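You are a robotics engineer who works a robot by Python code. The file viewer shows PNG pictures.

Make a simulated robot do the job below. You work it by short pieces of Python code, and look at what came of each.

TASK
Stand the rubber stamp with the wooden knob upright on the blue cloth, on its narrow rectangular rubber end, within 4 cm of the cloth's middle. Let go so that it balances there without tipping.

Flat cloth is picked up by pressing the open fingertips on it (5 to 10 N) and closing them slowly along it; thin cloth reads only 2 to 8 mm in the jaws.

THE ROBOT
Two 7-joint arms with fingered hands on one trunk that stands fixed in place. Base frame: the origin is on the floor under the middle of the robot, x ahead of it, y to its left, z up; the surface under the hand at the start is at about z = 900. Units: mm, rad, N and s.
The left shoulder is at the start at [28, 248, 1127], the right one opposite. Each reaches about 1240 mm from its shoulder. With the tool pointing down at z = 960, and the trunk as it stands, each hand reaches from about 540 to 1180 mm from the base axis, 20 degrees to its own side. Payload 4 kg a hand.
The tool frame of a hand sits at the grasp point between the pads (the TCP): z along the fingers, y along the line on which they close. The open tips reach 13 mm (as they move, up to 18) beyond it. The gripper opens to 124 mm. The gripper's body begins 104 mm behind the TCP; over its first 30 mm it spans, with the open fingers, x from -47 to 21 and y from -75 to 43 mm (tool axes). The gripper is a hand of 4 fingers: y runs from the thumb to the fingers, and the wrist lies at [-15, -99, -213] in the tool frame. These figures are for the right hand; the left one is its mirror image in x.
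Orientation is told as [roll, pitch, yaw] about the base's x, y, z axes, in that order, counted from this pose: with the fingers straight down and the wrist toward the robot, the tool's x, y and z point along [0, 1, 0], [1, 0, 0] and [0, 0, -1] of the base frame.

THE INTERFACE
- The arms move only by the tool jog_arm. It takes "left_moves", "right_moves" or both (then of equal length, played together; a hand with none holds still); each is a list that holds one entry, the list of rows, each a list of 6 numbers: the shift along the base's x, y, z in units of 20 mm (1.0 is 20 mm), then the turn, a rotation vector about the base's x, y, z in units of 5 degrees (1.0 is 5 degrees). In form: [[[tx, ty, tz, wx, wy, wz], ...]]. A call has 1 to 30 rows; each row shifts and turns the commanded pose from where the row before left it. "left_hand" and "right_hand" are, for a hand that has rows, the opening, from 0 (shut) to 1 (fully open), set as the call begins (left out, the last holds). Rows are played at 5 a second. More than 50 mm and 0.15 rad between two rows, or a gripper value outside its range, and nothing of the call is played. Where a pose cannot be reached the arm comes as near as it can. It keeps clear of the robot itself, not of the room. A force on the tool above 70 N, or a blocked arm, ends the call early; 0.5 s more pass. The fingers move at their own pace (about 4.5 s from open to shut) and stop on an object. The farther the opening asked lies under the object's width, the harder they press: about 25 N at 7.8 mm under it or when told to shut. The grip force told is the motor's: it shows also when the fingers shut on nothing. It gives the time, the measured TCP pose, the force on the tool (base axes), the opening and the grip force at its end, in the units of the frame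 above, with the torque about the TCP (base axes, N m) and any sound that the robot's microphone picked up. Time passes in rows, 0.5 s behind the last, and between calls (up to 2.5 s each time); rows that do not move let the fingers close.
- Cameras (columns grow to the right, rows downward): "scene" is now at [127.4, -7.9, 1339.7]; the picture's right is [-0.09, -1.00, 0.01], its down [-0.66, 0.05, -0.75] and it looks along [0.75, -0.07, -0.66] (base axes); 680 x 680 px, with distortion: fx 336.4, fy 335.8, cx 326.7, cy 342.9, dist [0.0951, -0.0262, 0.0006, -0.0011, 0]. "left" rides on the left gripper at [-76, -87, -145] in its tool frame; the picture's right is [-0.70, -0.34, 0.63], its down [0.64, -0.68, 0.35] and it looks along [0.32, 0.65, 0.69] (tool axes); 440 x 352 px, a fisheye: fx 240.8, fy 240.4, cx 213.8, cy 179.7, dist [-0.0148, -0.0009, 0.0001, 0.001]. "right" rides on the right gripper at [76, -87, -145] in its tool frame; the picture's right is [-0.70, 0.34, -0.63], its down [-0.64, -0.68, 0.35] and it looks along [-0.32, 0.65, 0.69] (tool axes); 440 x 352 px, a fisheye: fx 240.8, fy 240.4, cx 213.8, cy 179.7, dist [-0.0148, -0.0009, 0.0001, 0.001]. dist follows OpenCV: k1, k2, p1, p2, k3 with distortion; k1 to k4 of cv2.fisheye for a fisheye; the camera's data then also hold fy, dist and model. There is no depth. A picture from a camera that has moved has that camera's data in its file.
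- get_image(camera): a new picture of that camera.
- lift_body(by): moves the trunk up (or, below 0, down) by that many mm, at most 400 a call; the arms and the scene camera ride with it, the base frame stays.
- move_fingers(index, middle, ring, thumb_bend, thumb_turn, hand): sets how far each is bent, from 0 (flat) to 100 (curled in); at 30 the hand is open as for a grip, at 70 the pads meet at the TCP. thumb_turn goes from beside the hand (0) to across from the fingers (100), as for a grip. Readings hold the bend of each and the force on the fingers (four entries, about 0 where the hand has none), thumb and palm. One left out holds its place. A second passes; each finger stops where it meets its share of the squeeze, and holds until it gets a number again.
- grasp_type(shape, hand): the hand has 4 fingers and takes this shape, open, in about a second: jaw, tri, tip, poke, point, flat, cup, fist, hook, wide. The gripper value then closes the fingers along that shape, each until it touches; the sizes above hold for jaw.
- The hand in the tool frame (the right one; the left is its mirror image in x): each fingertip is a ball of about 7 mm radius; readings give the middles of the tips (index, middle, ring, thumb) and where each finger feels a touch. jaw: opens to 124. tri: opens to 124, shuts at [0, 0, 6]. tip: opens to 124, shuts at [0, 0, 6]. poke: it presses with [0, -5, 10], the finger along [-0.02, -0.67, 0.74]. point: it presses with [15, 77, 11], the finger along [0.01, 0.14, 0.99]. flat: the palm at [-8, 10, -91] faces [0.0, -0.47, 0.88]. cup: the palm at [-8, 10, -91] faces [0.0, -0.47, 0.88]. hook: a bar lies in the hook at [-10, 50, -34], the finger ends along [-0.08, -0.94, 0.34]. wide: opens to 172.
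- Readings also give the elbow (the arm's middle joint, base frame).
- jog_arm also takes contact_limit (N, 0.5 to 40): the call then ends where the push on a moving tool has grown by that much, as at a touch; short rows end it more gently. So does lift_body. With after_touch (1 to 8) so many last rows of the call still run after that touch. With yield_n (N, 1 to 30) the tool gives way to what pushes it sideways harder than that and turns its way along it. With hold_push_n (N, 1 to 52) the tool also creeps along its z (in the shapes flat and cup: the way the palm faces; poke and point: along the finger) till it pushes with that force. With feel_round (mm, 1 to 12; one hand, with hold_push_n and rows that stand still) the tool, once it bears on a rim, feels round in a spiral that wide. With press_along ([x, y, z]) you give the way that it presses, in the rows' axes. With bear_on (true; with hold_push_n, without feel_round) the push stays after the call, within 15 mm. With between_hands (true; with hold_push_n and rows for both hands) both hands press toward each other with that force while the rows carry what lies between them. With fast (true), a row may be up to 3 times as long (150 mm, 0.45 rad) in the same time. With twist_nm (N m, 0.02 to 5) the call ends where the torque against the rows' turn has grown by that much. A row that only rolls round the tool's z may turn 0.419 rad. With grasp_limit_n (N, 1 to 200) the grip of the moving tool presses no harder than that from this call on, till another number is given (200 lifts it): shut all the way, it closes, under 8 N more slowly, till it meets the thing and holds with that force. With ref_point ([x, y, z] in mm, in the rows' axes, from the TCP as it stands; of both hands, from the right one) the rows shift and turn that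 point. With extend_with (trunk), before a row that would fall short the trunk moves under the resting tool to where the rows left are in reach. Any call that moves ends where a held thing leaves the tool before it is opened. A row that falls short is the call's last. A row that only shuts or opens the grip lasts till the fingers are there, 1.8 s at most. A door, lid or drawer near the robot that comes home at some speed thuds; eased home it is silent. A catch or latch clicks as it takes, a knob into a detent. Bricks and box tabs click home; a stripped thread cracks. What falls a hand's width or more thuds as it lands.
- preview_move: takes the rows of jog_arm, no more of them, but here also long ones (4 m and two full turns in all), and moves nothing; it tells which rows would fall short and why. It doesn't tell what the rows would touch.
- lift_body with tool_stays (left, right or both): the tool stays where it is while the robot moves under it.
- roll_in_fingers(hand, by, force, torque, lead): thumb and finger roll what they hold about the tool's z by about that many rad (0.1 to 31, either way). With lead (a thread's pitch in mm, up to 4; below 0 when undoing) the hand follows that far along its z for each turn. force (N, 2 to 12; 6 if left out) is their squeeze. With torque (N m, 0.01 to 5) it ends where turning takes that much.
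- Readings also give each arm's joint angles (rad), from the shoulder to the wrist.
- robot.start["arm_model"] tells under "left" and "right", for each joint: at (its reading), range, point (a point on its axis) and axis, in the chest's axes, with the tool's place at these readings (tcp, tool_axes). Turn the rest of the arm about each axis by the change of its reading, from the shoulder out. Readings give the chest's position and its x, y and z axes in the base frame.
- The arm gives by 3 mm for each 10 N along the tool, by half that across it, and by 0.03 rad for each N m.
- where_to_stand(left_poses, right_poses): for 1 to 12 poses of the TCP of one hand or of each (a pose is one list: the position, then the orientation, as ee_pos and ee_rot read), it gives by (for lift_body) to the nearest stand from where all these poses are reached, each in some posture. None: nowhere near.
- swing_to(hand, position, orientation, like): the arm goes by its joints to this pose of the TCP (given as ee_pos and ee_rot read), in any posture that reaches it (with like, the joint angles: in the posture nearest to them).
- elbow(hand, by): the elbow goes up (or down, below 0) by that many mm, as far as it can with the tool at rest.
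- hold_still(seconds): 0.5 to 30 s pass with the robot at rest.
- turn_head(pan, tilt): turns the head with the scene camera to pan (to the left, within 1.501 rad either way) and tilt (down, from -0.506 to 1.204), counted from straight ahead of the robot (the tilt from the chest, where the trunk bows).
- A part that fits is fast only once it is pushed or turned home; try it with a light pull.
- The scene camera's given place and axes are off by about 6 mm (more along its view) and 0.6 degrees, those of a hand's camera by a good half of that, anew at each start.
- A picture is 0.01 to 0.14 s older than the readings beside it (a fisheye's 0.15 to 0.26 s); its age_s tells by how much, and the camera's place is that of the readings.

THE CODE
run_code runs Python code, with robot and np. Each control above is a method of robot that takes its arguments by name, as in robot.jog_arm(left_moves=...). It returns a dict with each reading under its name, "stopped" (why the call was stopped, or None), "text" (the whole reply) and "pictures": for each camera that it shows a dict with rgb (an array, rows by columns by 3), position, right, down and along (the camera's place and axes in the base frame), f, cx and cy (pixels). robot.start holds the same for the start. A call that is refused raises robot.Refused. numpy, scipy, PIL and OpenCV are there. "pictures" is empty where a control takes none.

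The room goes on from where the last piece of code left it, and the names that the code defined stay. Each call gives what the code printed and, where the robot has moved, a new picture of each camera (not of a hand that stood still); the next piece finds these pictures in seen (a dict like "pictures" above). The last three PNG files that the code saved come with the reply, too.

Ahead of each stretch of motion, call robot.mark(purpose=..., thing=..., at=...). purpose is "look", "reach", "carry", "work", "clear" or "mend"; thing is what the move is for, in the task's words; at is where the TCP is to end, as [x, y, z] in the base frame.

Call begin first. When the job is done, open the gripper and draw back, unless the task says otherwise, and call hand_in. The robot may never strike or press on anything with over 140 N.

Request:
begin()

```text
The code runs in /workdir/runs/start0.
time: 0.0
left_ee_pos: [831.0, 343.0, 1096.3]
left_ee_rot: [0.0, 0.003, 0.001]
left_force: [0.4, -0.6, 0.5]
left_torque: [-0.02, 0.0, 0.04]
left_opening: 123.8
left_finger_force: 0.1
left_shape: jaw
left_bend: [30.0, 30.0, 30.0, 30.0, 98.0]
left_finger forces: [0.1, 0.0, 0.0, 0.0, 0.0, 0.0]
left_fingertips: [[-7.6, 68.0, 4.6], [8.5, 69.7, 4.9], [25.0, 69.8, -0.2], [0.2, -68.9, 1.0]]
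left_joint angles: [1.276, 0.688, -0.571, 1.658, 0.848, -1.765, 0.501]
left_elbow: [422.4, 562.3, 1000.2]
right_ee_pos: [698.3, -215.0, 1142.0]
right_ee_rot: [0.0, 0.003, -0.001]
right_force: [0.2, -0.8, 0.1]
right_torque: [0.03, 0.0, 0.01]
right_opening: 123.9
right_finger_force: 0.1
right_shape: jaw
right_bend: [30.0, 30.0, 30.0, 30.0, 98.0]
right_finger forces: [0.0, 0.0, 0.0, 0.1, 0.1, 0.1]
right_fingertips: [[7.7, 68.3, 5.5], [-9.1, 69.2, 5.6], [-26.6, 70.0, 0.4], [0.3, -68.8, 0.9]]
right_joint angles: [1.688, 0.853, -1.115, 1.983, 1.194, -1.693, 1.014]
right_elbow: [393.8, -615.8, 1153.3]
trunk travel left (down, up): [-287.0, 191.0]
chest position: [-4.5, 0.2, 1128.4]
chest axes: [[0.9956, 0.0, -0.0941], [0.0, 1.0, -0.0001], [0.0941, 0.0001, 0.9956]]
head pan, tilt: [-0.087, 0.623]
at 0 s; pictures: scene, right, left
```

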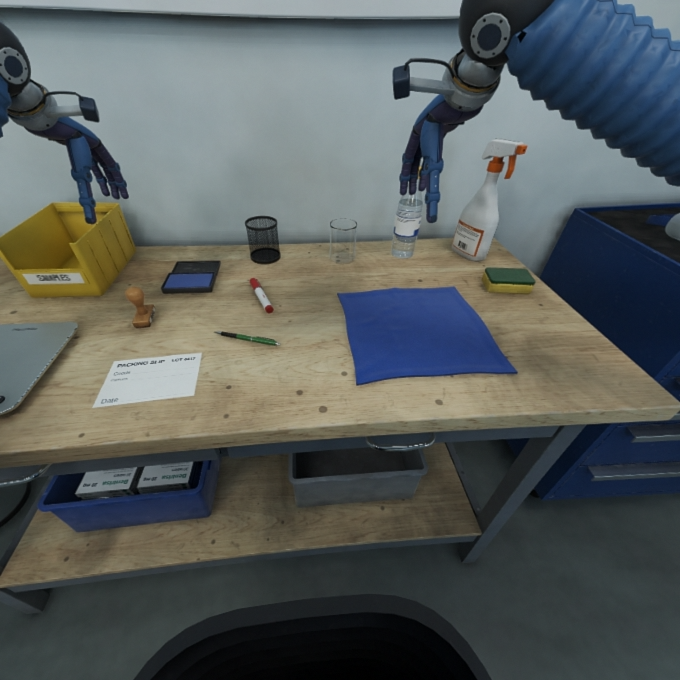

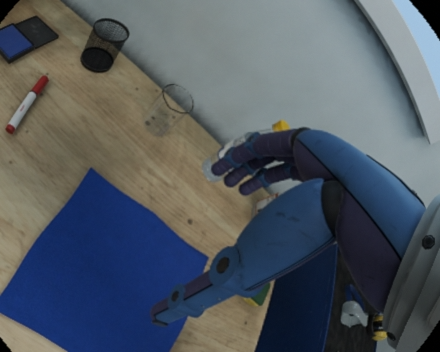

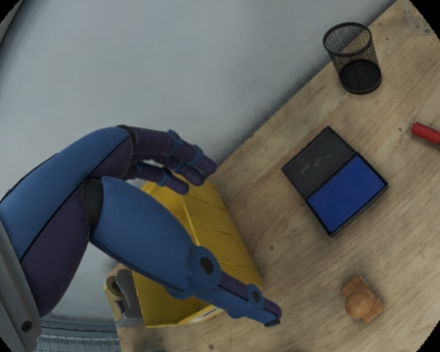

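```python
import cv2
from PIL import Image
P0=robot.start['pictures']
print(robot.start.keys())
for k,v in P0.items():
    print(k,{a:b for a,b in v.items() if a!='rgb'})
def crop(p,box,s,name):
    im=Image.fromarray(np.asarray(p['rgb']).astype(np.uint8)).crop(box)
    im=im.resize((im.width*s,im.height*s),Image.BICUBIC); im.save(name)
crop(P0['scene'],(110,270,180,340),12,'a.png')
crop(P0['left'],(325,262,400,337),12,'b.png')
crop(P0['scene'],(320,260,540,400),4,'c.png')
```

```text
dict_keys(['stopped', 'text', 'time', 'left_ee_pos', 'left_ee_rot', 'left_force', 'left_torque', 'left_opening', 'left_finger_force', 'left_shape', 'left_bend', 'left_finger forces', 'left_fingertips', 'left_joint angles', 'left_elbow', 'right_ee_pos', 'right_ee_rot', 'right_force', 'right_torque', 'right_opening', 'right_finger_force', 'right_shape', 'right_bend', 'right_finger forces', 'right_fingertips', 'right_joint angles', 'right_elbow', 'trunk travel left (down, up)', 'chest position', 'chest axes', 'head pan, tilt', 'pictures', 'arm_model'])
scene {'position': array([ 127.4,   -7.9, 1339.7]), 'right': array([-0.0863, -0.9962,  0.0083]), 'down': array([-0.6557,  0.0506, -0.7534]), 'along': array([ 0.7501, -0.0704, -0.6576]), 'f': 336.4, 'cx': 326.7, 'cy': 342.9, 'fy': 335.8, 'dist': array([ 0.0951, -0.0262,  0.0006, -0.0011,  0.    ]), 'model': 'radial', 'age_s': 0.016}
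right {'position': array([ 611.1, -139.8, 1285.8]), 'right': array([ 0.3375, -0.695 ,  0.6349]), 'down': array([-0.6818, -0.6455, -0.3441]), 'along': array([ 0.649 , -0.3168, -0.6917]), 'f': 240.8, 'cx': 213.8, 'cy': 179.7, 'fy': 240.4, 'dist': array([-0.0148, -0.0009,  0.0001,  0.001 ]), 'model': 'fisheye', 'age_s': 0.244}
left {'position': array([ 742.9,  265.6, 1243.1]), 'right': array([-0.3369, -0.6962, -0.6339]), 'down': array([-0.6831,  0.6441, -0.3442]), 'along': array([ 0.6479,  0.317 , -0.6926]), 'f': 240.8, 'cx': 213.8, 'cy': 179.7, 'fy': 240.4, 'dist': array([-0.0148, -0.0009,  0.0001,  0.001 ]), 'model': 'fisheye', 'age_s': 0.227}
at 0 s; pictures: a.png, b.png, c.png
```

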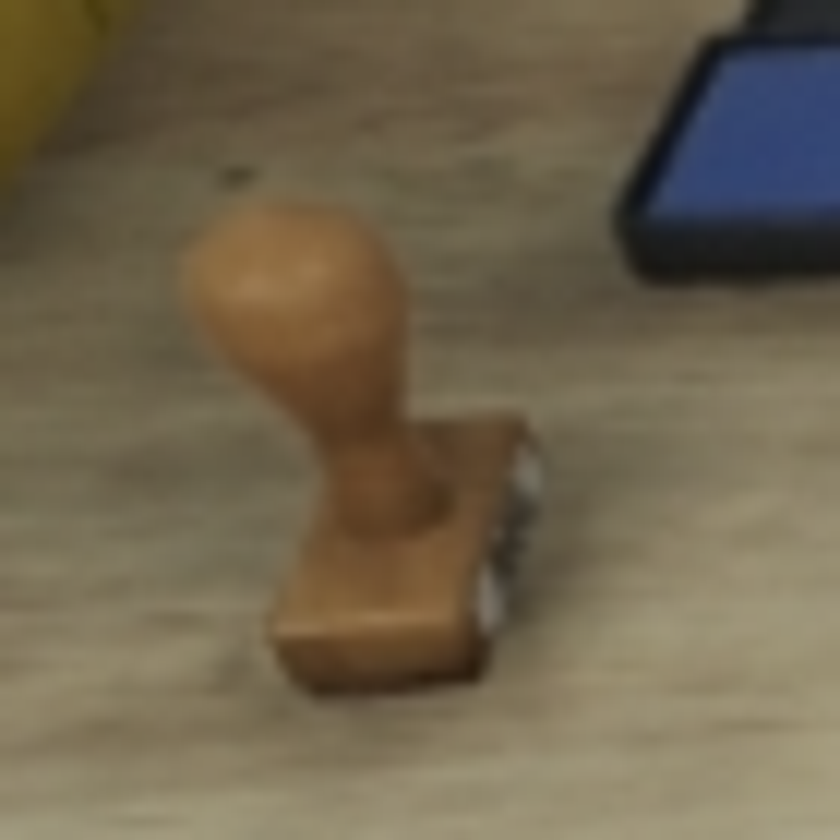

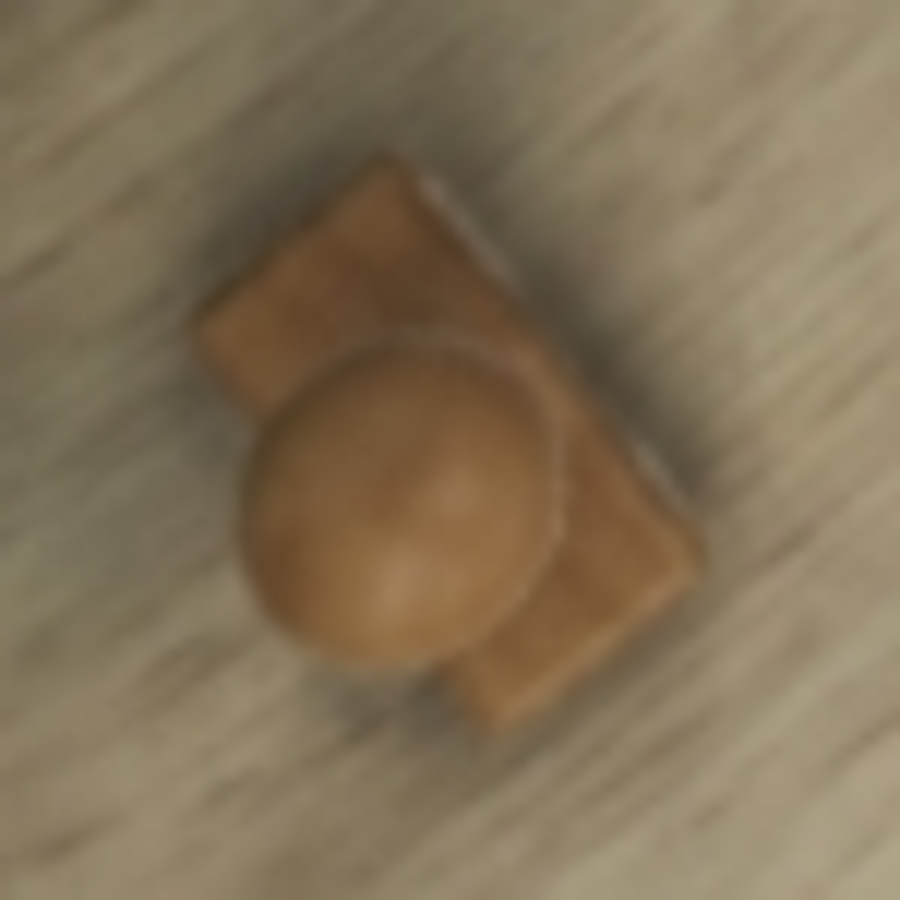

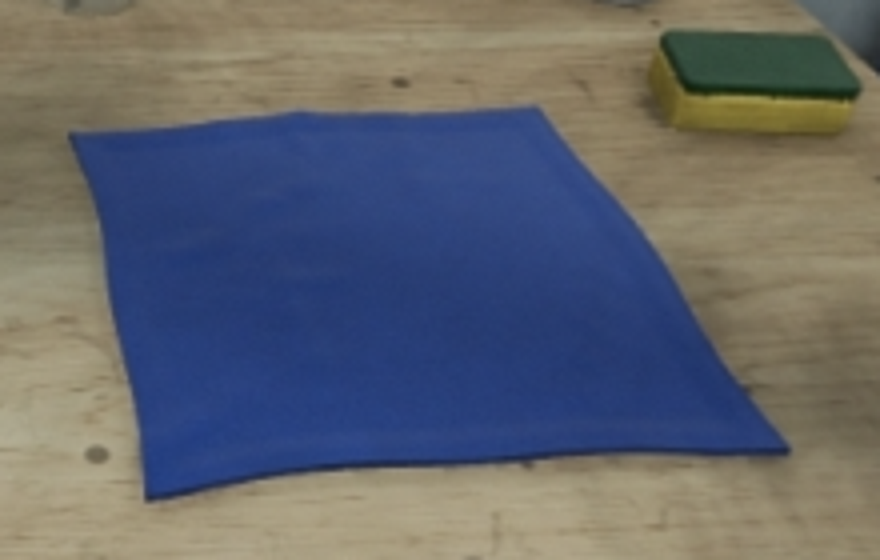

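```python
def ray(p,u,v):
    K=np.array([[p['f'],0,p['cx']],[0,p.get('fy',p['f']),p['cy']],[0,0,1.]])
    pt=np.array([[[u,v]]],float)
    if p['model']=='fisheye': n=cv2.fisheye.undistortPoints(pt,K,np.array(p['dist'],float))[0,0]
    else: n=cv2.undistortPoints(pt,K,np.array(p['dist'],float))[0,0]
    d=n[0]*p['right']+n[1]*p['down']+p['along']
    return np.array(p['position']),d/np.linalg.norm(d)
def onz(p,u,v,z):
    o,d=ray(p,u,v); return o+d*(z-o[2])/d[2]
def tri(*rs):
    A=np.zeros((3,3));b=np.zeros(3)
    for o,d in rs:
        M=np.eye(3)-np.outer(d,d);A+=M;b+=M@o
    x=np.linalg.solve(A,b)
    return x.round(1),[round(float(np.linalg.norm(np.cross(x-o,d))),1) for o,d in rs]
def proj(p,X):
    X=np.atleast_2d(np.array(X,float))-p['position']
    c=np.stack([X@p['right'],X@p['down'],X@p['along']],1)
    K=np.array([[p['f'],0,p['cx']],[0,p.get('fy',p['f']),p['cy']],[0,0,1.]])
    if p['model']=='fisheye': return cv2.fisheye.projectPoints(c[None],np.zeros(3),np.zeros(3),K,np.array(p['dist'],float))[0][0]
    return cv2.projectPoints(c,np.zeros(3),np.zeros(3),K,np.array(p['dist'],float))[0][:,0]
np.set_printoptions(suppress=True,precision=2)
S,L,R=P0['scene'],P0['left'],P0['right']
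sa=lambda x,y:(110+x/12-.5,270+y/12-.5)
lb=lambda x,y:(325+x/12-.5,262+y/12-.5)
print('knob',tri(ray(S,*sa(295,298)),ray(L,*lb(398,508))))
for n,a,b in [('near left',(272,632),(495,735)),('near right',(468,620),(708,560)),('far right',(527,415),(390,148))]:
    print(n,tri(ray(S,*sa(*a)),ray(L,*lb(*b))))
for z in (900,915):
  print([onz(L,*lb(*b),z) for b in [(495,735),(708,560),(390,148),(190,325)]])
sc=lambda x,y:(320+x/4-.5,260+y/4-.5)
cs=np.array([onz(S,*sc(*a),901) for a in [(70,133),(539,107),(790,450),(146,497)]]);print(cs,cs.mean(0))
print('cloth far left',tri(ray(S,*sc(70,133)),ray(R,91,167)))
print('cloth far right',tri(ray(S,*sc(539,107)),ray(R,208.5,257)))
print('marker',tri(ray(S,270,309.5),ray(R,9.5,129)))
print(robot.start['arm_model'])
```

```text
knob (array([727.7, 309.7, 964.9]), [3.2, 3.2])
near left (array([697.1, 319. , 920.6]), [3.2, 3.2])
near right (array([700.3, 290.9, 919.4]), [3.0, 3.0])
far right (array([759.7, 297.8, 920.1]), [3.4, 3.4])
[array([695.63, 319.19, 900.  ]), array([699.1 , 289.54, 900.  ]), array([762.24, 296.44, 900.  ]), array([758.56, 326.27, 900.  ])]
[array([697.69, 316.84, 915.  ]), array([701.01, 288.5 , 915.  ]), array([761.4 , 295.09, 915.  ]), array([757.87, 323.62, 915.  ])]
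[[ 807.7   -95.16  901.  ]
 [ 813.07 -382.21  901.  ]
 [ 523.67 -384.9   901.  ]
 [ 516.08  -96.35  901.  ]] [ 665.13 -239.66  901.  ]
cloth far left (array([795.4, -96.2, 907.9]), [2.7, 2.7])
cloth far right (array([ 801. , -376.2,  908.9]), [0.6, 0.6])
marker (array([738.5,  58.3, 908. ]), [1.8, 1.8])
{'left': {'at': [1.27636, 0.68801, -0.57142, 1.65876, 0.84771, -1.76523, 0.50178], 'range': [[-1.15192, 2.96706], [-0.40143, 2.56563], [-2.56563, 2.56563], [0.03491, 2.51327], [-2.86234, 2.86234], [-2.00713, 2.00713], [-3.00197, 3.00197]], 'point': [[33.5, 162.6, 1.6], [33.5, 247.9, 1.6], [149.0, 347.0, -32.7], [439.4, 562.9, -86.9], [545.2, 512.2, 18.7], [708.9, 358.1, 255.4], [746.2, 358.1, 214.9]], 'axis': [[0.0, -1.0, -0.0001], [0.2849, -0.0001, 0.9586], [-0.7405, -0.6351, 0.22], [0.358, -0.6497, -0.6707], [-0.5016, 0.472, -0.725], [-0.3536, -0.8767, -0.3262], [-0.6777, -0.0003, 0.7353]], 'slides': [False, False, False, False, False, False, False], 'tcp': [828.6, 343.2, 53.0], 'tool_axes': [[-0.0001, 1.0, 0.0002], [0.9951, 0.0001, 0.0987], [0.0987, 0.0002, -0.9951]]}, 'right': {'at': [1.68861, 0.85364, -1.11439, 1.98339, 1.1945, -1.69227, 1.01404], 'range': [[-1.15192, 2.96706], [-0.40143, 2.56563], [-2.56563, 2.56563], [0.03491, 2.51327], [-2.86234, 2.86234], [-2.00713, 2.00713], [-3.00197, 3.00197]], 'point': [[33.5, -162.9, 1.6], [33.5, -248.2, 1.6], [135.3, -365.7, 14.2], [395.3, -618.5, 62.6], [472.8, -505.7, 141.3], [572.0, -230.6, 286.4], [609.3, -230.6, 245.9]], 'axis': [[0.0, -1.0, -0.0001], [0.1231, 0.0001, -0.9924], [0.6523, -0.7536, 0.0808], [-0.4401, -0.2897, 0.8499], [0.3038, 0.8427, 0.4445], [0.6242, -0.5285, 0.5754], [0.6777, -0.0001, -0.7353]], 'slides': [False, False, False, False, False, False, False], 'tcp': [691.6, -215.6, 84.0], 'tool_axes': [[0.0002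, 1.0, 0.0], [0.9951, -0.0002, 0.0987], [0.0987, 0.0, -0.9951]]}}
at 0 s; pictures: none, as the robot has not moved
```

```python
for n,uv in dict(spray=(470,255),bottle=(403,255),glass=(343,260),sponge=(510,290),binFR=(100,296),binBR=(135,252),pad=(162,293),laptop=(77,324),cup=(265,257)).items(): print(n,onz(S,*uv,903))
print(robot.where_to_stand(left_poses=[[728,308,970,0,0,0],[660,-238,970,0,0,-0.5],[660,-238,1080,0,0,-0.5]])['text'])
print(robot.preview_move(left_moves=[[[-103/20,-35/20,-61/20,0,0,0],[0,0,-63/20,0,0,0],[0,0,3.5,0,0,0],[-68/20,-546/20,0,0,0,-6],[0,0,-3.5,0,0,0]]],
   right_moves=[[[0]*6,[0]*6,[0]*6,[-40/20,-290/20,0,0,0,0],[0]*6]])['text'])
im=L['rgb'].copy()
from scipy.spatial.transform import Rotation as Rot
R0=np.array([[0,1,0],[1,0,0],[0,0,-1.]]).T
def toolR(r,h='left'): return Rot.from_euler('xyz',r[h+'_ee_rot']).as_matrix()@R0
def tips(r,h='left'): return np.array(r[h+'_ee_pos'])+np.array(r[h+'_fingertips'])@toolR(r,h).T
def overlay(p,box,s,name,pts=(),sph=()):
    im=Image.fromarray(np.asarray(p['rgb']).astype(np.uint8)).crop(box)
    im=np.array(im.resize((im.width*s,im.height*s),Image.BICUBIC))
    def q(X): return ((proj(p,X)+.5-np.array(box[:2]))*s)
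    for X in pts:
        u=q(X)[0]; cv2.circle(im,(int(u[0]),int(u[1])),3,(255,0,0),-1)
    for c,rad in sph:
        d=np.array(c)-p['position'];d/=np.linalg.norm(d);a=np.cross(d,[0,1,0.1]);a/=np.linalg.norm(a);b=np.cross(d,a)
        X=[c+rad*(np.cos(t)*a+np.sin(t)*b) for t in np.linspace(0,6.283,40)]
        cv2.polylines(im,[q(X).astype(np.int32)],True,(0,255,0),1)
    Image.fromarray(im).save(name)
overlay(L,(150,130,400,345),4,'a.png',sph=[(t,7) for t in tips(robot.start)]+[(np.array([728,308,963.]),15)])
```

```text
spray [ 963.81 -481.51  903.  ]
bottle [ 981.67 -299.41  903.  ]
glass [ 966.2  -128.96  903.  ]
sponge [ 781.74 -502.    903.  ]
binFR [823.18 434.77 903.  ]
binBR [1039.    429.84  903.  ]
pad [828.88 307.54 903.  ]
laptop [721.5  437.64 903.  ]
cup [996.96  83.28 903.  ]
by: None
every row is in reach
left fingertips at the last pose, as now bent (base frame): [[714.0, -279.0, 969.0], [723.0, -264.0, 969.0], [732.0, -250.0, 974.0], [599.0, -203.0, 973.0]]
right fingertips at the last pose, as now bent (base frame): [[726.0, -498.0, 1138.0], [726.0, -515.0, 1138.0], [727.0, -532.0, 1143.0], [588.0, -505.0, 1142.0]]
at 0 s; pictures: scene, a.png
```

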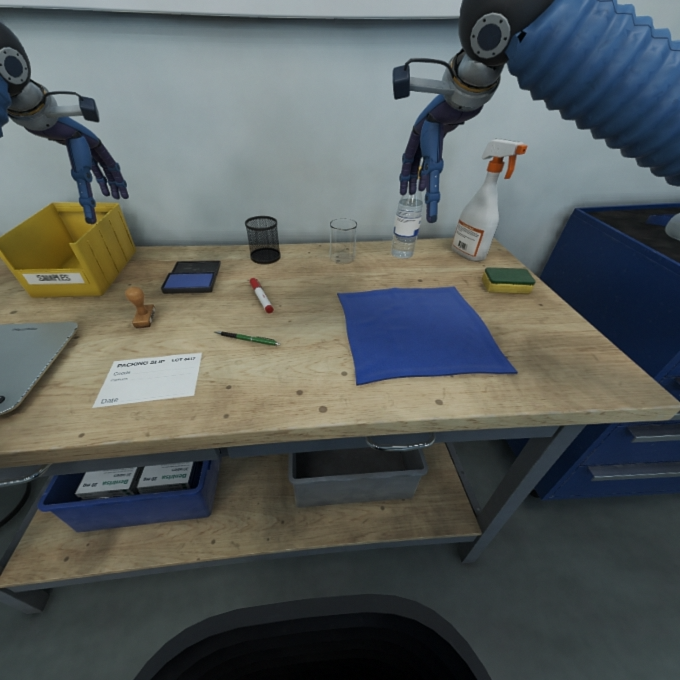

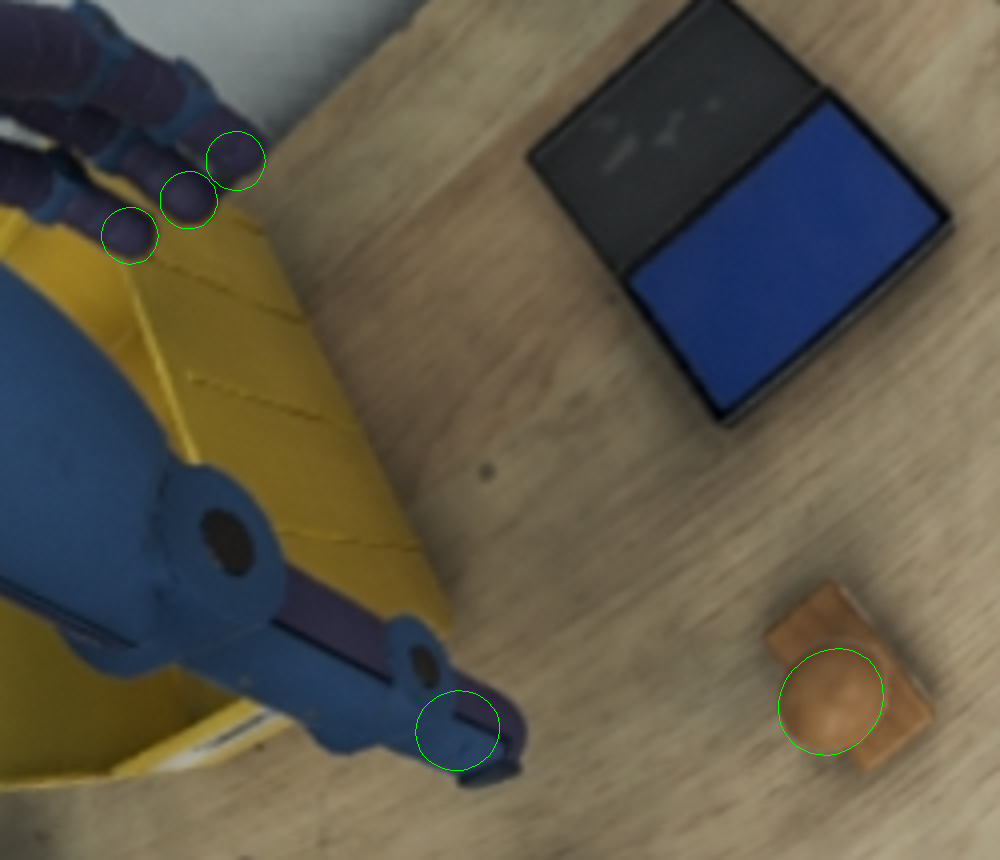

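```python
for p in [[728,308,970,0,0,0],[660,-238,970,0,0,-0.5],[660,-238,1080,0,0,-0.5],[660,-238,970,0,0,-0.8],[660,-100,970,0,0,-0.5]]:
    print(p,robot.where_to_stand(left_poses=[p])['text'])
for yaw in (-4,-6,-8,-10):
  print(yaw,robot.preview_move(left_moves=[[[-103/20,-35/20,-61/20,0,0,0],[0,0,-63/20,0,0,0],[0,0,3.5,0,0,0],[-68/20,-546/20,0,0,0,yaw],[0,0,-3.5,0,0,0],[0,0,6,0,0,0],[0,5,0,0,0,0]]],
   right_moves=[[[0]*6,[0]*6,[0]*6,[-40/20,-290/20,0,0,0,0],[0]*6,[0]*6,[0]*6]])['text'].split('\n')[0])
```

```text
[728, 308, 970, 0, 0, 0] by: 0.0
[660, -238, 970, 0, 0, -0.5] by: 100.0
[660, -238, 1080, 0, 0, -0.5] by: -200.0
[660, -238, 970, 0, 0, -0.8] by: 100.0
[660, -100, 970, 0, 0, -0.5] by: 0.0
-4 every row is in reach
-6 every row is in reach
-8 every row is in reach
-10 every row is in reach
at 0 s; pictures: scene
```

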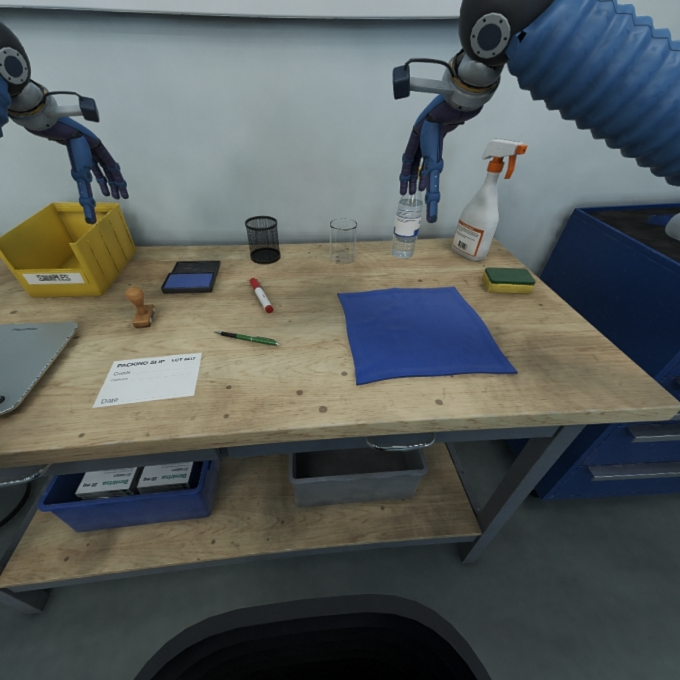

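```python
print('front edge',[onz(S,*uv,903) for uv in [(0,452),(340,425),(678,407)]])
AM=robot.start['arm_model']
def fk(q,r,h='left'):
    m=AM[h];Rm=np.eye(3);t=np.zeros(3);pts=[]
    for i in range(7):
        p=np.array(m['point'][i]);a=np.array(m['axis'][i])
        pts.append(Rm@p+t)
        Ri=Rot.from_rotvec(a*(q[i]-m['at'][i])).as_matrix()
        t=t+Rm@(p-Ri@p);Rm=Rm@Ri
    C=np.array(r['chest axes']).T;c=np.array(r['chest position'])
    return C@(Rm@np.array(m['tcp'])+t)+c, C@Rm@np.array(m['tool_axes']).T, np.array(pts)@C.T+c
def ik(q,pos,Rt,r,h='left'):
    q=np.array(q,float)
    for _ in range(6):
        p,Rc,_p=fk(q,r,h)
        e=np.r_[(pos-p)/1000,Rot.from_matrix(Rt@Rc.T).as_rotvec()]
        J=[]
        for i in range(7):
            dq=q.copy();dq[i]+=1e-4;p2,R2,_p=fk(dq,r,h)
            J.append(np.r_[(p2-p)/1000,Rot.from_matrix(R2@Rc.T).as_rotvec()]/1e-4)
        q+=np.linalg.pinv(np.array(J).T)@e
    return q
def simpath(r,wps,h='left'):
    q=np.array(r[h+'_joint angles']);a=np.r_[r[h+'_ee_pos'],r[h+'_ee_rot'][2]]
    for w in wps:
        w=np.array(w,float)
        for s in np.linspace(0,1,15)[1:]:
            x=a+(w-a)*s;q=ik(q,x[:3],Rot.from_euler('z',x[3]).as_matrix()@R0,r,h)
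        a=w;print(w,'q',q,'elbow',fk(q,r,h)[2][3])
print(fk(robot.start['left_joint angles'],robot.start)[2][3])
for y0,y1 in [(0,-0.5),(-0.4,-0.9),(0,0)]:
    simpath(robot.start,[[728,308,1035,y0],[728,308,970,y0],[728,308,1030,y0],[660,-238,1030,y1],[660,-238,972,y1]]);print()
simpath(robot.start,[[728,308,1035,0.5],[728,308,970,.5],[728,308,1030,.5],[660,-238,1030,0],[660,-238,972,0]],'right')
simpath(robot.start,[[680,-490,1142,0]],'right')
```

```text
front edge [array([434.8 , 407.42, 903.  ]), array([432.62, -58.48, 903.  ]), array([ 432.99, -586.02,  903.  ])]
[ 424.74  563.1  1000.35]
[ 728.  308. 1035.    0.] q [ 1.09  0.77 -0.54  1.97  0.86 -1.8   0.67] elbow [372.55 595.94 945.69]
[728. 308. 970.   0.] q [ 0.99  0.79 -0.55  1.99  0.81 -1.71  0.68] elbow [345.09 604.59 915.09]
[ 728.  308. 1030.    0.] q [ 1.08  0.77 -0.54  1.97  0.86 -1.8   0.67] elbow [370.44 596.7  943.18]
[ 660.  -238.  1030.    -0.5] q [ 1.31 -0.01 -0.96  1.73  0.7  -1.79  0.78] elbow [525.04 214.94 969.72]
[ 660.  -238.   972.    -0.5] q [ 1.24  0.02 -1.01  1.75  0.65 -1.73  0.79] elbow [513.25 228.19 934.62]

[ 728.   308.  1035.    -0.4] q [ 1.07  0.79 -0.49  1.92  1.08 -1.67  0.31] elbow [361.97 604.42 942.45]
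[728.  308.  970.   -0.4] q [ 0.96  0.81 -0.49  1.94  1.04 -1.58  0.3 ] elbow [334.45 611.92 911.97]
[ 728.   308.  1030.    -0.4] q [ 1.06  0.79 -0.49  1.92  1.08 -1.67  0.31] elbow [359.85 605.09 939.95]
[ 660.  -238.  1030.    -0.9] q [ 1.3   0.02 -0.92  1.7   0.9  -1.64  0.42] elbow [523.66 230.7  962.97]
[ 660.  -238.   972.    -0.9] q [ 1.23  0.05 -0.96  1.72  0.85 -1.58  0.41] elbow [510.71 243.15 927.4 ]

[ 728.  308. 1035.    0.] q [ 1.09  0.77 -0.54  1.97  0.86 -1.8   0.67] elbow [372.55 595.94 945.69]
[728. 308. 970.   0.] q [ 0.99  0.79 -0.55  1.99  0.81 -1.71  0.68] elbow [345.09 604.59 915.09]
[ 728.  308. 1030.    0.] q [ 1.08  0.77 -0.54  1.97  0.86 -1.8   0.67] elbow [370.44 596.7  943.18]
[ 660. -238. 1030.    0.] q [ 1.33 -0.07 -1.    1.69  0.52 -2.04  1.18] elbow [524.52 178.56 980.32]
[ 660. -238.  972.    0.] q [ 1.27 -0.05 -1.05  1.71  0.48 -1.99  1.2 ] elbow [514.53 191.75 945.38]

[ 728.   308.  1035.     0.5] q [ 1.65 -0.01 -1.32  1.43  1.01 -1.42  0.91] elbow [ 548.83 -208.93 1131.13]
[728.  308.  970.    0.5] q [ 1.58  0.01 -1.37  1.46  0.95 -1.37  0.94] elbow [ 548.31 -215.27 1095.04]
[ 728.   308.  1030.     0.5] q [ 1.65 -0.01 -1.32  1.44  1.01 -1.42  0.91] elbow [ 548.89 -209.5  1128.34]
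[ 660. -238. 1030.    0.] q [ 1.55  0.98 -1.18  2.14  1.09 -1.57  1.08] elbow [ 346.21 -661.09 1104.87]
[ 660. -238.  972.    0.] q [ 1.47  1.   -1.22  2.16  1.01 -1.5   1.11] elbow [ 336.81 -666.26 1081.45]
[ 680. -490. 1142.    0.] q [ 1.6   1.26 -1.03  1.88  1.34 -1.5   0.57] elbow [ 218.8  -733.44 1135.09]
at 0 s; pictures: none, as the robot has not moved
```

```python
def show(r,h='left'):
    print('t',r['time'],'stopped',r['stopped'])
    for k in ['ee_pos','ee_rot','force','torque','opening','finger_force','finger forces','fingertips','elbow','joint angles']: print(' ',k,r.get(h+'_'+k))
def rows_from(path):
    d=np.diff(np.array(path,float),axis=0)
    return [[*(x[:3]/20),0,0,np.degrees(x[3])/5] for x in d]
def ease(n): 
    s=np.linspace(0,1,n+1);return 3*s**2-2*s**3
def bez(cp,s):
    from math import comb
    cp=np.array(cp,float);n=len(cp)-1
    return sum(comb(n,i)*((1-s)**(n-i)*s**i)[:,None]*cp[i] for i in range(n+1))
fl=lambda rows:[[[float(v) for v in x] for x in rows]]
robot.mark(purpose='reach',thing='rubber stamp with the wooden knob',at=[728,308,970])
r=robot.elbow(hand='left',by=150);show(r)
simpath(r,[[728,308,1020,0],[728,308,970,0],[728,308,1030,0],[660,-238,1030,-.6],[660,-238,972,-.6]])
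if r['stopped'] is None and r['left_elbow'][2]>1100:
    a=np.r_[r['left_ee_pos'],0]
    path=bez([a,[735,310,1085,0],[728,308,1018,0]],ease(10))
    r=robot.jog_arm(left_moves=fl(rows_from(path)),left_hand=0.55);show(r)
```

```text
t 1.9 stopped None
  ee_pos [831.5, 343.8, 1096.2]
  ee_rot [0.0, 0.005, 0.001]
  force [-0.1, -1.1, 0.2]
  torque [0.03, 0.02, -0.01]
  opening 123.8
  finger_force 0.0
  finger forces [0.1, 0.0, 0.0, 0.0, 0.1, 0.0]
  fingertips [[-7.6, 68.0, 4.6], [8.5, 69.7, 4.9], [25.0, 69.8, -0.2], [0.2, -68.9, 1.0]]
  elbow [371.2, 639.3, 1152.6]
  joint angles [1.686, 0.916, -1.241, 1.656, 1.19, -1.429, 0.707]
[ 728.  308. 1020.    0.] q [ 1.59  1.03 -1.27  1.97  1.12 -1.41  0.92] elbow [ 324.32  677.58 1118.25]
[728. 308. 970.   0.] q [ 1.53  1.05 -1.3   1.99  1.06 -1.35  0.95] elbow [ 318.04  681.07 1100.39]
[ 728.  308. 1030.    0.] q [ 1.6   1.03 -1.26  1.97  1.13 -1.42  0.91] elbow [ 325.73  676.67 1121.9 ]
[ 660.  -238.  1030.    -0.6] q [ 1.66  0.17 -1.35  1.72  1.09 -1.41  0.95] elbow [ 547.39  298.65 1139.03]
[ 660.  -238.   972.    -0.6] q [ 1.61  0.18 -1.4   1.74  1.02 -1.36  0.97] elbow [ 546.58  303.54 1106.6 ]
t 4.9 stopped None
  ee_pos [726.1, 307.4, 1021.0]
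  ee_rot [0.0, 0.003, 0.001]
  force [-0.2, -1.1, -0.1]
  torque [0.0, -0.02, -0.03]
  opening 67.0
  finger_force 0.0
  finger forces [0.0, 0.1, 0.0, 0.0, 0.0, 0.0]
  fingertips [[-7.8, 41.3, 5.2], [8.9, 41.0, 5.4], [25.0, 42.0, 0.3], [-0.4, -40.8, 4.2]]
  elbow [320.6, 681.0, 1117.6]
  joint angles [1.592, 1.04, -1.257, 1.988, 1.124, -1.426, 0.925]
at 5 s; pictures: scene, left
```

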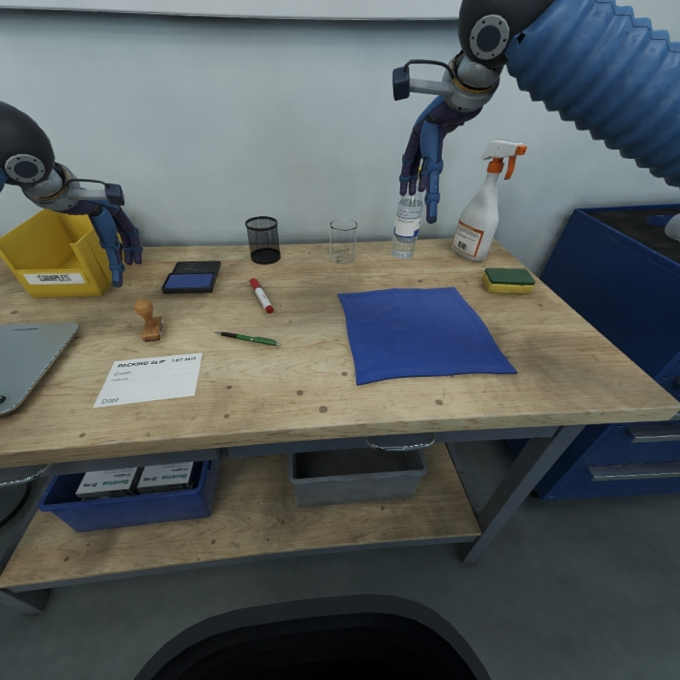

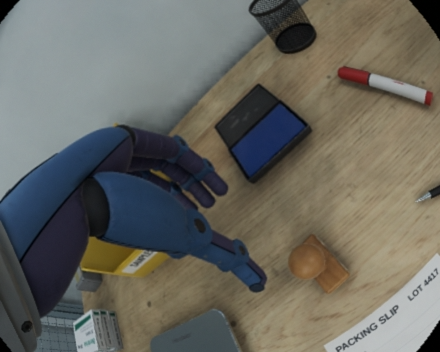

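```python
S1,L1=seen['scene'],seen['left']
g=robot.get_image(camera='left');L2=g['pictures']['left'];print(g['text'][:900])
S2=robot.get_image(camera='scene')['pictures']['scene']
print(S1['position'],L1['position'],L2['position'])
crop(S2,(115,285,185,355),12,'a.png')
crop(L2,(280,225,355,300),12,'b.png')
crop(L1,(280,225,355,300),12,'c.png')
```

```text
taken
[ 126.5   -7.3 1340.2] [ 639.   230.8 1166.7] [ 639.   230.8 1166.7]
at 5 s; pictures: a.png, b.png, c.png
```

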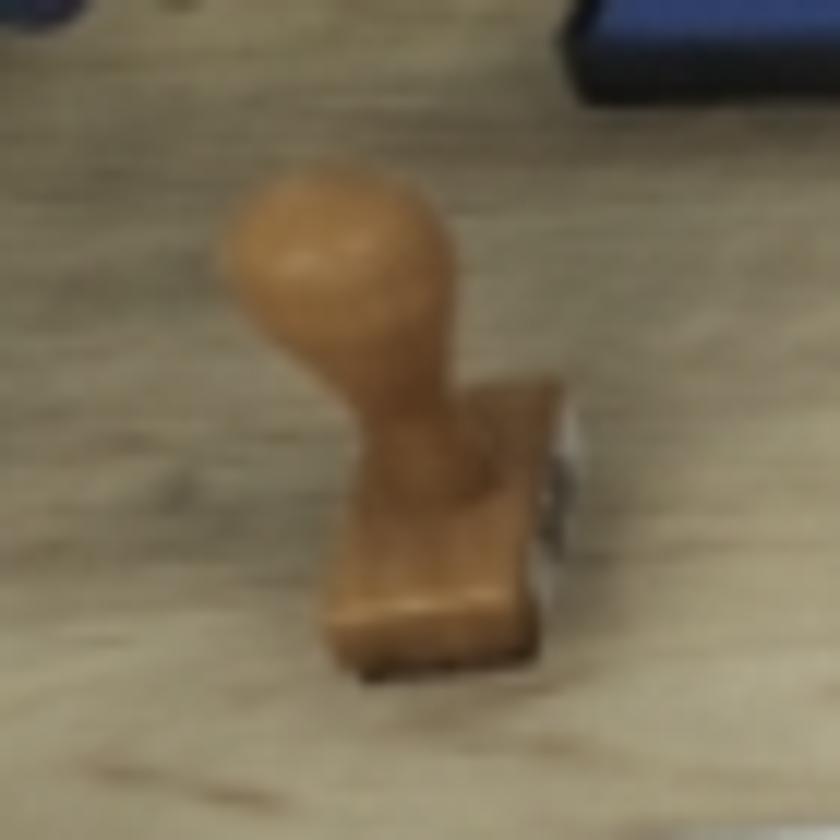

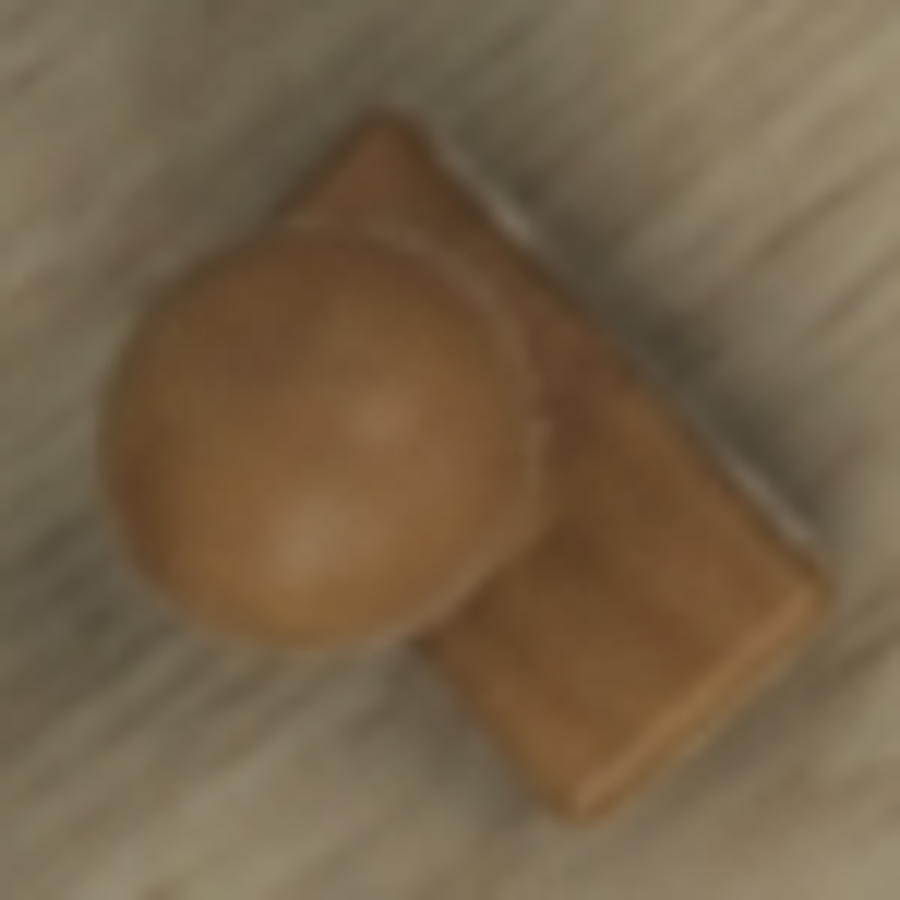

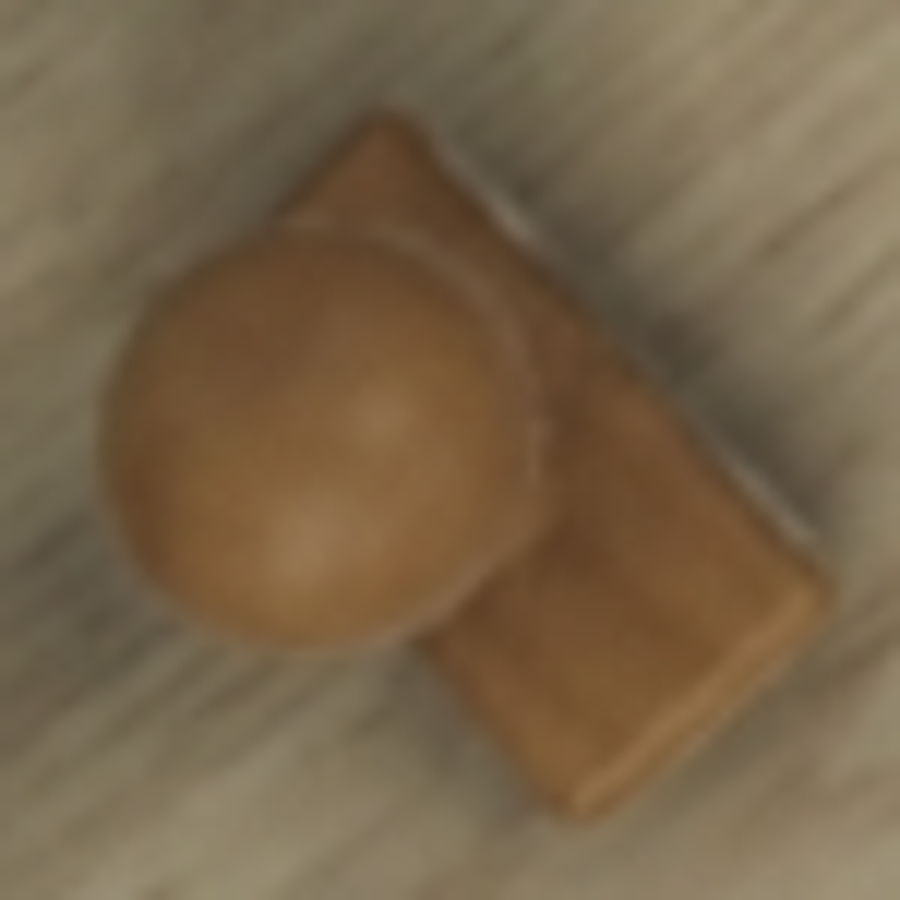

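```python
sa=lambda x,y:(115+x/12-.5,285+y/12-.5)
lb=lambda x,y:(280+x/12-.5,225+y/12-.5)
kn,e=tri(ray(S2,*sa(337,268)),ray(L2,*lb(315,441)));print(kn,e)
for n,a,b in [('near left',(325,617),(572,820)),('near right',(525,590),(830,580)),('far right',(562,378),(385,102))]:
    print(n,tri(ray(S2,*sa(*a)),ray(L2,*lb(*b))))
for z in (955,960,965): print(onz(L2,*lb(315,441),z))
for z in (915,920): print((onz(L2,*lb(572,820),z)+onz(L2,*lb(385,102),z))/2)
# table height from the two left views
sift=cv2.SIFT_create(contrastThreshold=0.01)
def feats(p):
    g=cv2.resize(cv2.cvtColor(p['rgb'].astype(np.uint8),cv2.COLOR_RGB2GRAY),None,fx=2,fy=2,interpolation=cv2.INTER_CUBIC)
    k,d=sift.detectAndCompute(g,None);return [(np.array(x.pt)+.5)/2-.5 for x in k],d
k1,d1=feats(L);k2,d2=feats(L2);out=[]
for m,n in cv2.BFMatcher().knnMatch(d1,d2,k=2):
    if m.distance<.75*n.distance and np.linalg.norm(k1[m.queryIdx]-k2[m.trainIdx])>15:
        x,e=tri(ray(L,*k1[m.queryIdx]),ray(L2,*k2[m.trainIdx]))
        if e[0]<2 and 880<x[2]<930: out.append(np.r_[x,e[0]])
print(np.array(out))
overlay(L2,(170,150,370,310),5,'a.png',sph=[(t,7) for t in tips(r)]+[(onz(L2,*lb(315,441),963),15)])
overlay(S2,(95,230,185,350),8,'b.png',sph=[(t,7) for t in tips(r)]+[(onz(L2,*lb(315,441),963),15)])
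```

```text
[684.5 282.4 965.1] [3.2, 3.2]
near left (array([653.4, 290.1, 920.5]), [2.8, 2.8])
near right (array([657.7, 261.6, 921.2]), [3.0, 3.0])
far right (array([716.3, 271.8, 920.5]), [3.2, 3.2])
[687.94 281.85 955.  ]
[686.78 280.64 960.  ]
[685.63 279.43 965.  ]
[687.04 279.22 915.  ]
[686.09 278.26 920.  ]
[[ 822.4  696.8  907.     0.1]
 [ 769.5  565.7  907.5    0.4]
 [ 786.6  511.9  907.8    0.5]
 [ 767.2  521.   907.     0.3]
 [ 762.3  518.6  906.7    0.2]
 [ 769.2  513.   907.8    0.8]
 [ 782.6  506.6  906.     0.6]
 [ 776.4  504.   906.6    0.4]
 [1027.6  306.1  911.2    0.1]
 [ 988.6  330.   910.     0.5]
 [1022.7  297.4  909.9    0.3]
 [ 995.2  298.3  910.3    0. ]
 [ 723.9  426.7  906.7    0.3]
 [ 953.6  263.7  911.4    0.1]
 [ 945.9  263.2  912.7    0.8]
 [ 939.5  263.7  911.4    0.2]
 [1038.1  181.6  909.6    0.3]
 [ 886.7  292.5  921.9    0.2]
 [ 963.7  197.7  912.8    0.1]
 [ 798.4  319.3  906.4    0.4]
 [ 783.3  327.6  908.2    1.1]
 [ 895.9  200.9  925.4    1.1]
 [ 919.4  183.1  908.9    0.4]
 [ 894.6  199.7  927.2    0.4]
 [ 702.2  333.7  906.6    0.2]
 [ 887.9  198.7  921.7    0.1]
 [ 892.1  194.1  920.6    0.3]
 [ 819.4  255.3  907.6    0.5]
 [ 683.   323.1  906.6    0.4]
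 [ 777.1  258.6  905.9    0. ]
 [ 945.   100.5  908.9    0.1]
 [ 680.7  311.5  906.8    0.7]
 [ 678.3  312.3  908.9    1.5]
 [ 939.9  101.   907.6    0.3]
 [ 902.8  142.2  908.9    0.2]
 [ 930.7  100.3  908.4    0.2]
 [ 801.   228.   906.5    0.4]
 [ 748.3  255.6  906.8    0.3]
 [ 812.   206.4  908.3    0.5]
 [ 992.9   -9.6  909.5    0.5]
 [ 949.8   50.4  909.     0.1]
 [ 804.   207.7  907.3    0. ]
 [ 816.5  195.   908.8    0.3]
 [ 797.   209.4  906.4    0.1]
 [ 828.3  180.8  904.1    0.6]
 [ 825.9  181.3  907.5    0.7]
 [ 905.3   93.2  908.2    0.4]
 [ 875.9  124.3  908.     0.7]
 [ 864.1  134.   907.4    0.4]
 [ 800.8  196.5  907.6    0.3]
 [ 811.8  185.4  907.4    0.3]
 [ 811.8  185.4  907.4    0.3]
 [ 876.8  112.9  908.1    0.2]
 [ 765.2  220.7  906.8    0.2]
 [ 765.2  220.7  906.8    0.2]
 [ 773.2  213.4  907.2    0.3]
 [ 793.1  194.   906.7    0.1]
 [ 750.5  227.6  907.2    0.2]
 [ 859.5  125.3  907.1    0. ]
 [ 859.5  125.3  907.1    0. ]
 [ 963.9  -18.8  906.8    0.4]
 [ 783.4  197.8  907.1    0.1]
 [ 747.7  225.3  907.     0.3]
 [ 806.1  172.1  907.     0.5]
 [ 913.3   42.9  908.2    0.6]
 [ 808.4  168.3  907.     0.2]
 [ 803.9  172.3  906.7    0.2]
 [ 734.9  226.6  905.6    0.1]
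 [ 948.7  -17.1  908.3    0.8]
 [ 908.9   37.2  908.3    0.2]
 [ 803.7  164.4  907.4    0. ]
 [ 854.4  107.8  906.2    0.2]
 [ 796.9  166.8  906.2    0.3]
 [ 883.8   63.7  907.6    0.9]
 [ 765.3  191.7  907.1    0.3]
 [ 916.7    9.9  908.5    0.9]
 [ 856.1   96.9  918.7    0.9]
 [ 775.2  180.5  906.4    0.3]
 [ 796.7  160.   907.1    0.2]
 [ 926.1  -10.2  908.8    0.7]
 [ 760.   192.3  906.9    0.6]
 [ 792.9  161.5  906.8    0.3]
 [ 909.3   10.9  908.3    0.6]
 [ 873.3   63.5  907.8    0.8]
 [ 734.2  208.5  906.1    0.1]
 [ 734.2  208.5  906.1    0.1]
 [ 726.   214.   906.3    0.3]
 [ 729.5  211.5  906.3    0.3]
 [ 696.   233.8  906.4    0.6]
 [ 703.2  228.3  905.5    0. ]
 [ 738.   204.6  906.3    0.4]
 [ 738.   204.6  906.3    0.4]
 [ 710.4  222.   905.5    0.2]
 [ 767.1  178.7  906.6    0. ]
 [ 807.2  139.2  907.8    0.1]
 [ 708.   220.8  905.2    0. ]
 [ 753.5  187.5  906.9    0.6]
 [ 721.3  211.4  906.9    0.2]
 [ 698.8  223.6  905.7    0.3]
 [ 803.6  136.1  907.1    0.1]
 [ 799.8  140.1  907.7    0.2]
 [ 846.9   82.4  903.8    0.9]
 [ 735.5  197.2  905.8    0.4]
 [ 796.4  142.5  907.     0. ]
 [ 687.7  229.3  905.9    0.2]
 [ 731.2  200.4  906.7    0.2]
 [ 786.8  147.5  906.8    0.3]
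 [ 810.1  121.   906.6    0.3]
 [ 749.6  180.4  906.6    0.2]
 [ 701.6  215.8  905.7    0.4]
 [ 721.8  201.3  904.8    0.2]
 [ 878.8   25.7  908.1    0.5]
 [ 799.9  130.2  907.3    0.2]
 [ 772.3  157.5  906.5    0.1]
 [ 775.   154.9  906.9    0.1]
 [ 696.3  216.9  906.     0.3]
 [ 683.8  223.3  906.     0.6]
 [ 799.9  125.1  906.6    0.1]
 [ 903.5  -28.1  908.5    0.3]
 [ 720.9  195.   906.2    0.4]
 [ 774.6  146.3  906.8    0.2]
 [ 688.   215.4  904.8    0.5]
 [ 708.3  201.5  906.1    0.4]
 [ 713.8  196.7  905.6    0.1]]
at 5 s; pictures: a.png, b.png
```

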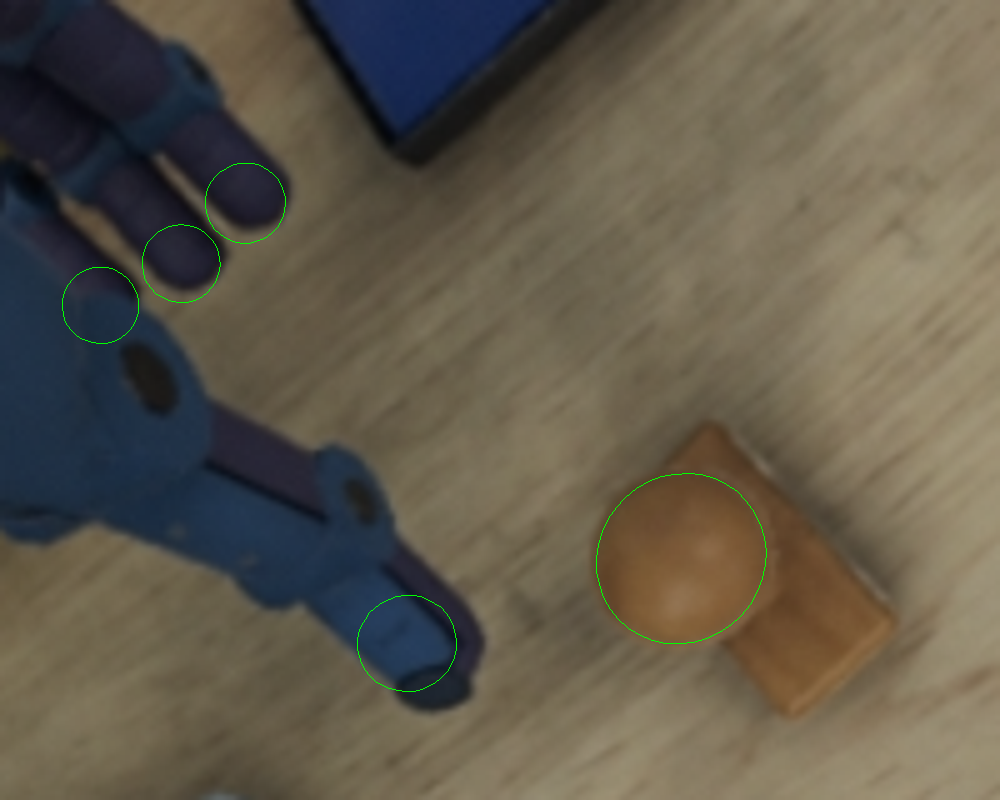

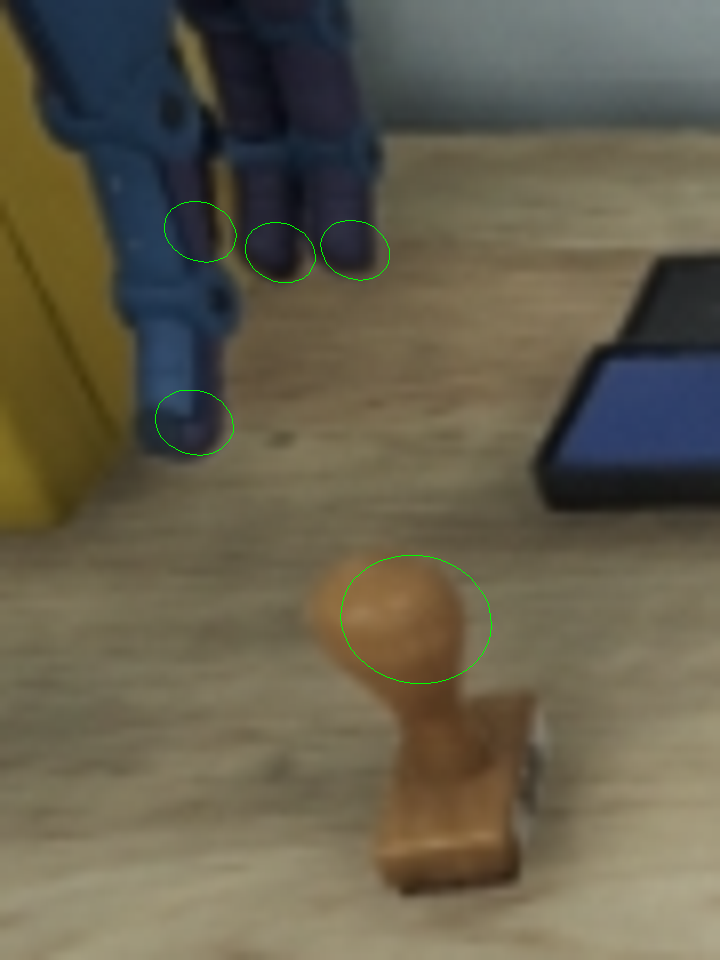

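```python
robot.mark(purpose='reach',thing='rubber stamp with the wooden knob',at=[685,281,966])
a=np.r_[r['left_ee_pos'],0]
path=bez([a,[690,284,1018,0],[684.5,281,1010,0],[684.5,281,966,0]],ease(10))
r=robot.jog_arm(left_moves=fl(rows_from(path)));show(r)
L3=robot.get_image(camera='left')['pictures']['left'];S3=robot.get_image(camera='scene')['pictures']['scene']
KN=np.array([685,281,964.])
overlay(L3,(150,140,350,320),5,'a.png',sph=[(t,7) for t in tips(r)]+[(KN,15)])
overlay(S3,(100,260,190,360),9,'b.png',sph=[(t,7) for t in tips(r)]+[(KN,15)])
```

```text
t 7.3 stopped None
  ee_pos [685.3, 280.7, 964.4]
  ee_rot [0.0, 0.003, 0.001]
  force [-0.7, -0.5, -0.2]
  torque [0.01, 0.01, -0.01]
  opening 67.0
  finger_force 0.1
  finger forces [0.0, 0.0, 0.0, 0.1, 0.0, 0.0]
  fingertips [[-7.8, 41.3, 5.2], [8.9, 41.0, 5.4], [25.0, 42.0, 0.3], [-0.4, -40.8, 4.2]]
  elbow [310.0, 683.6, 1100.8]
  joint angles [1.527, 1.063, -1.292, 2.112, 1.042, -1.407, 1.04]
at 7 s; pictures: scene, left, a.png, b.png
```

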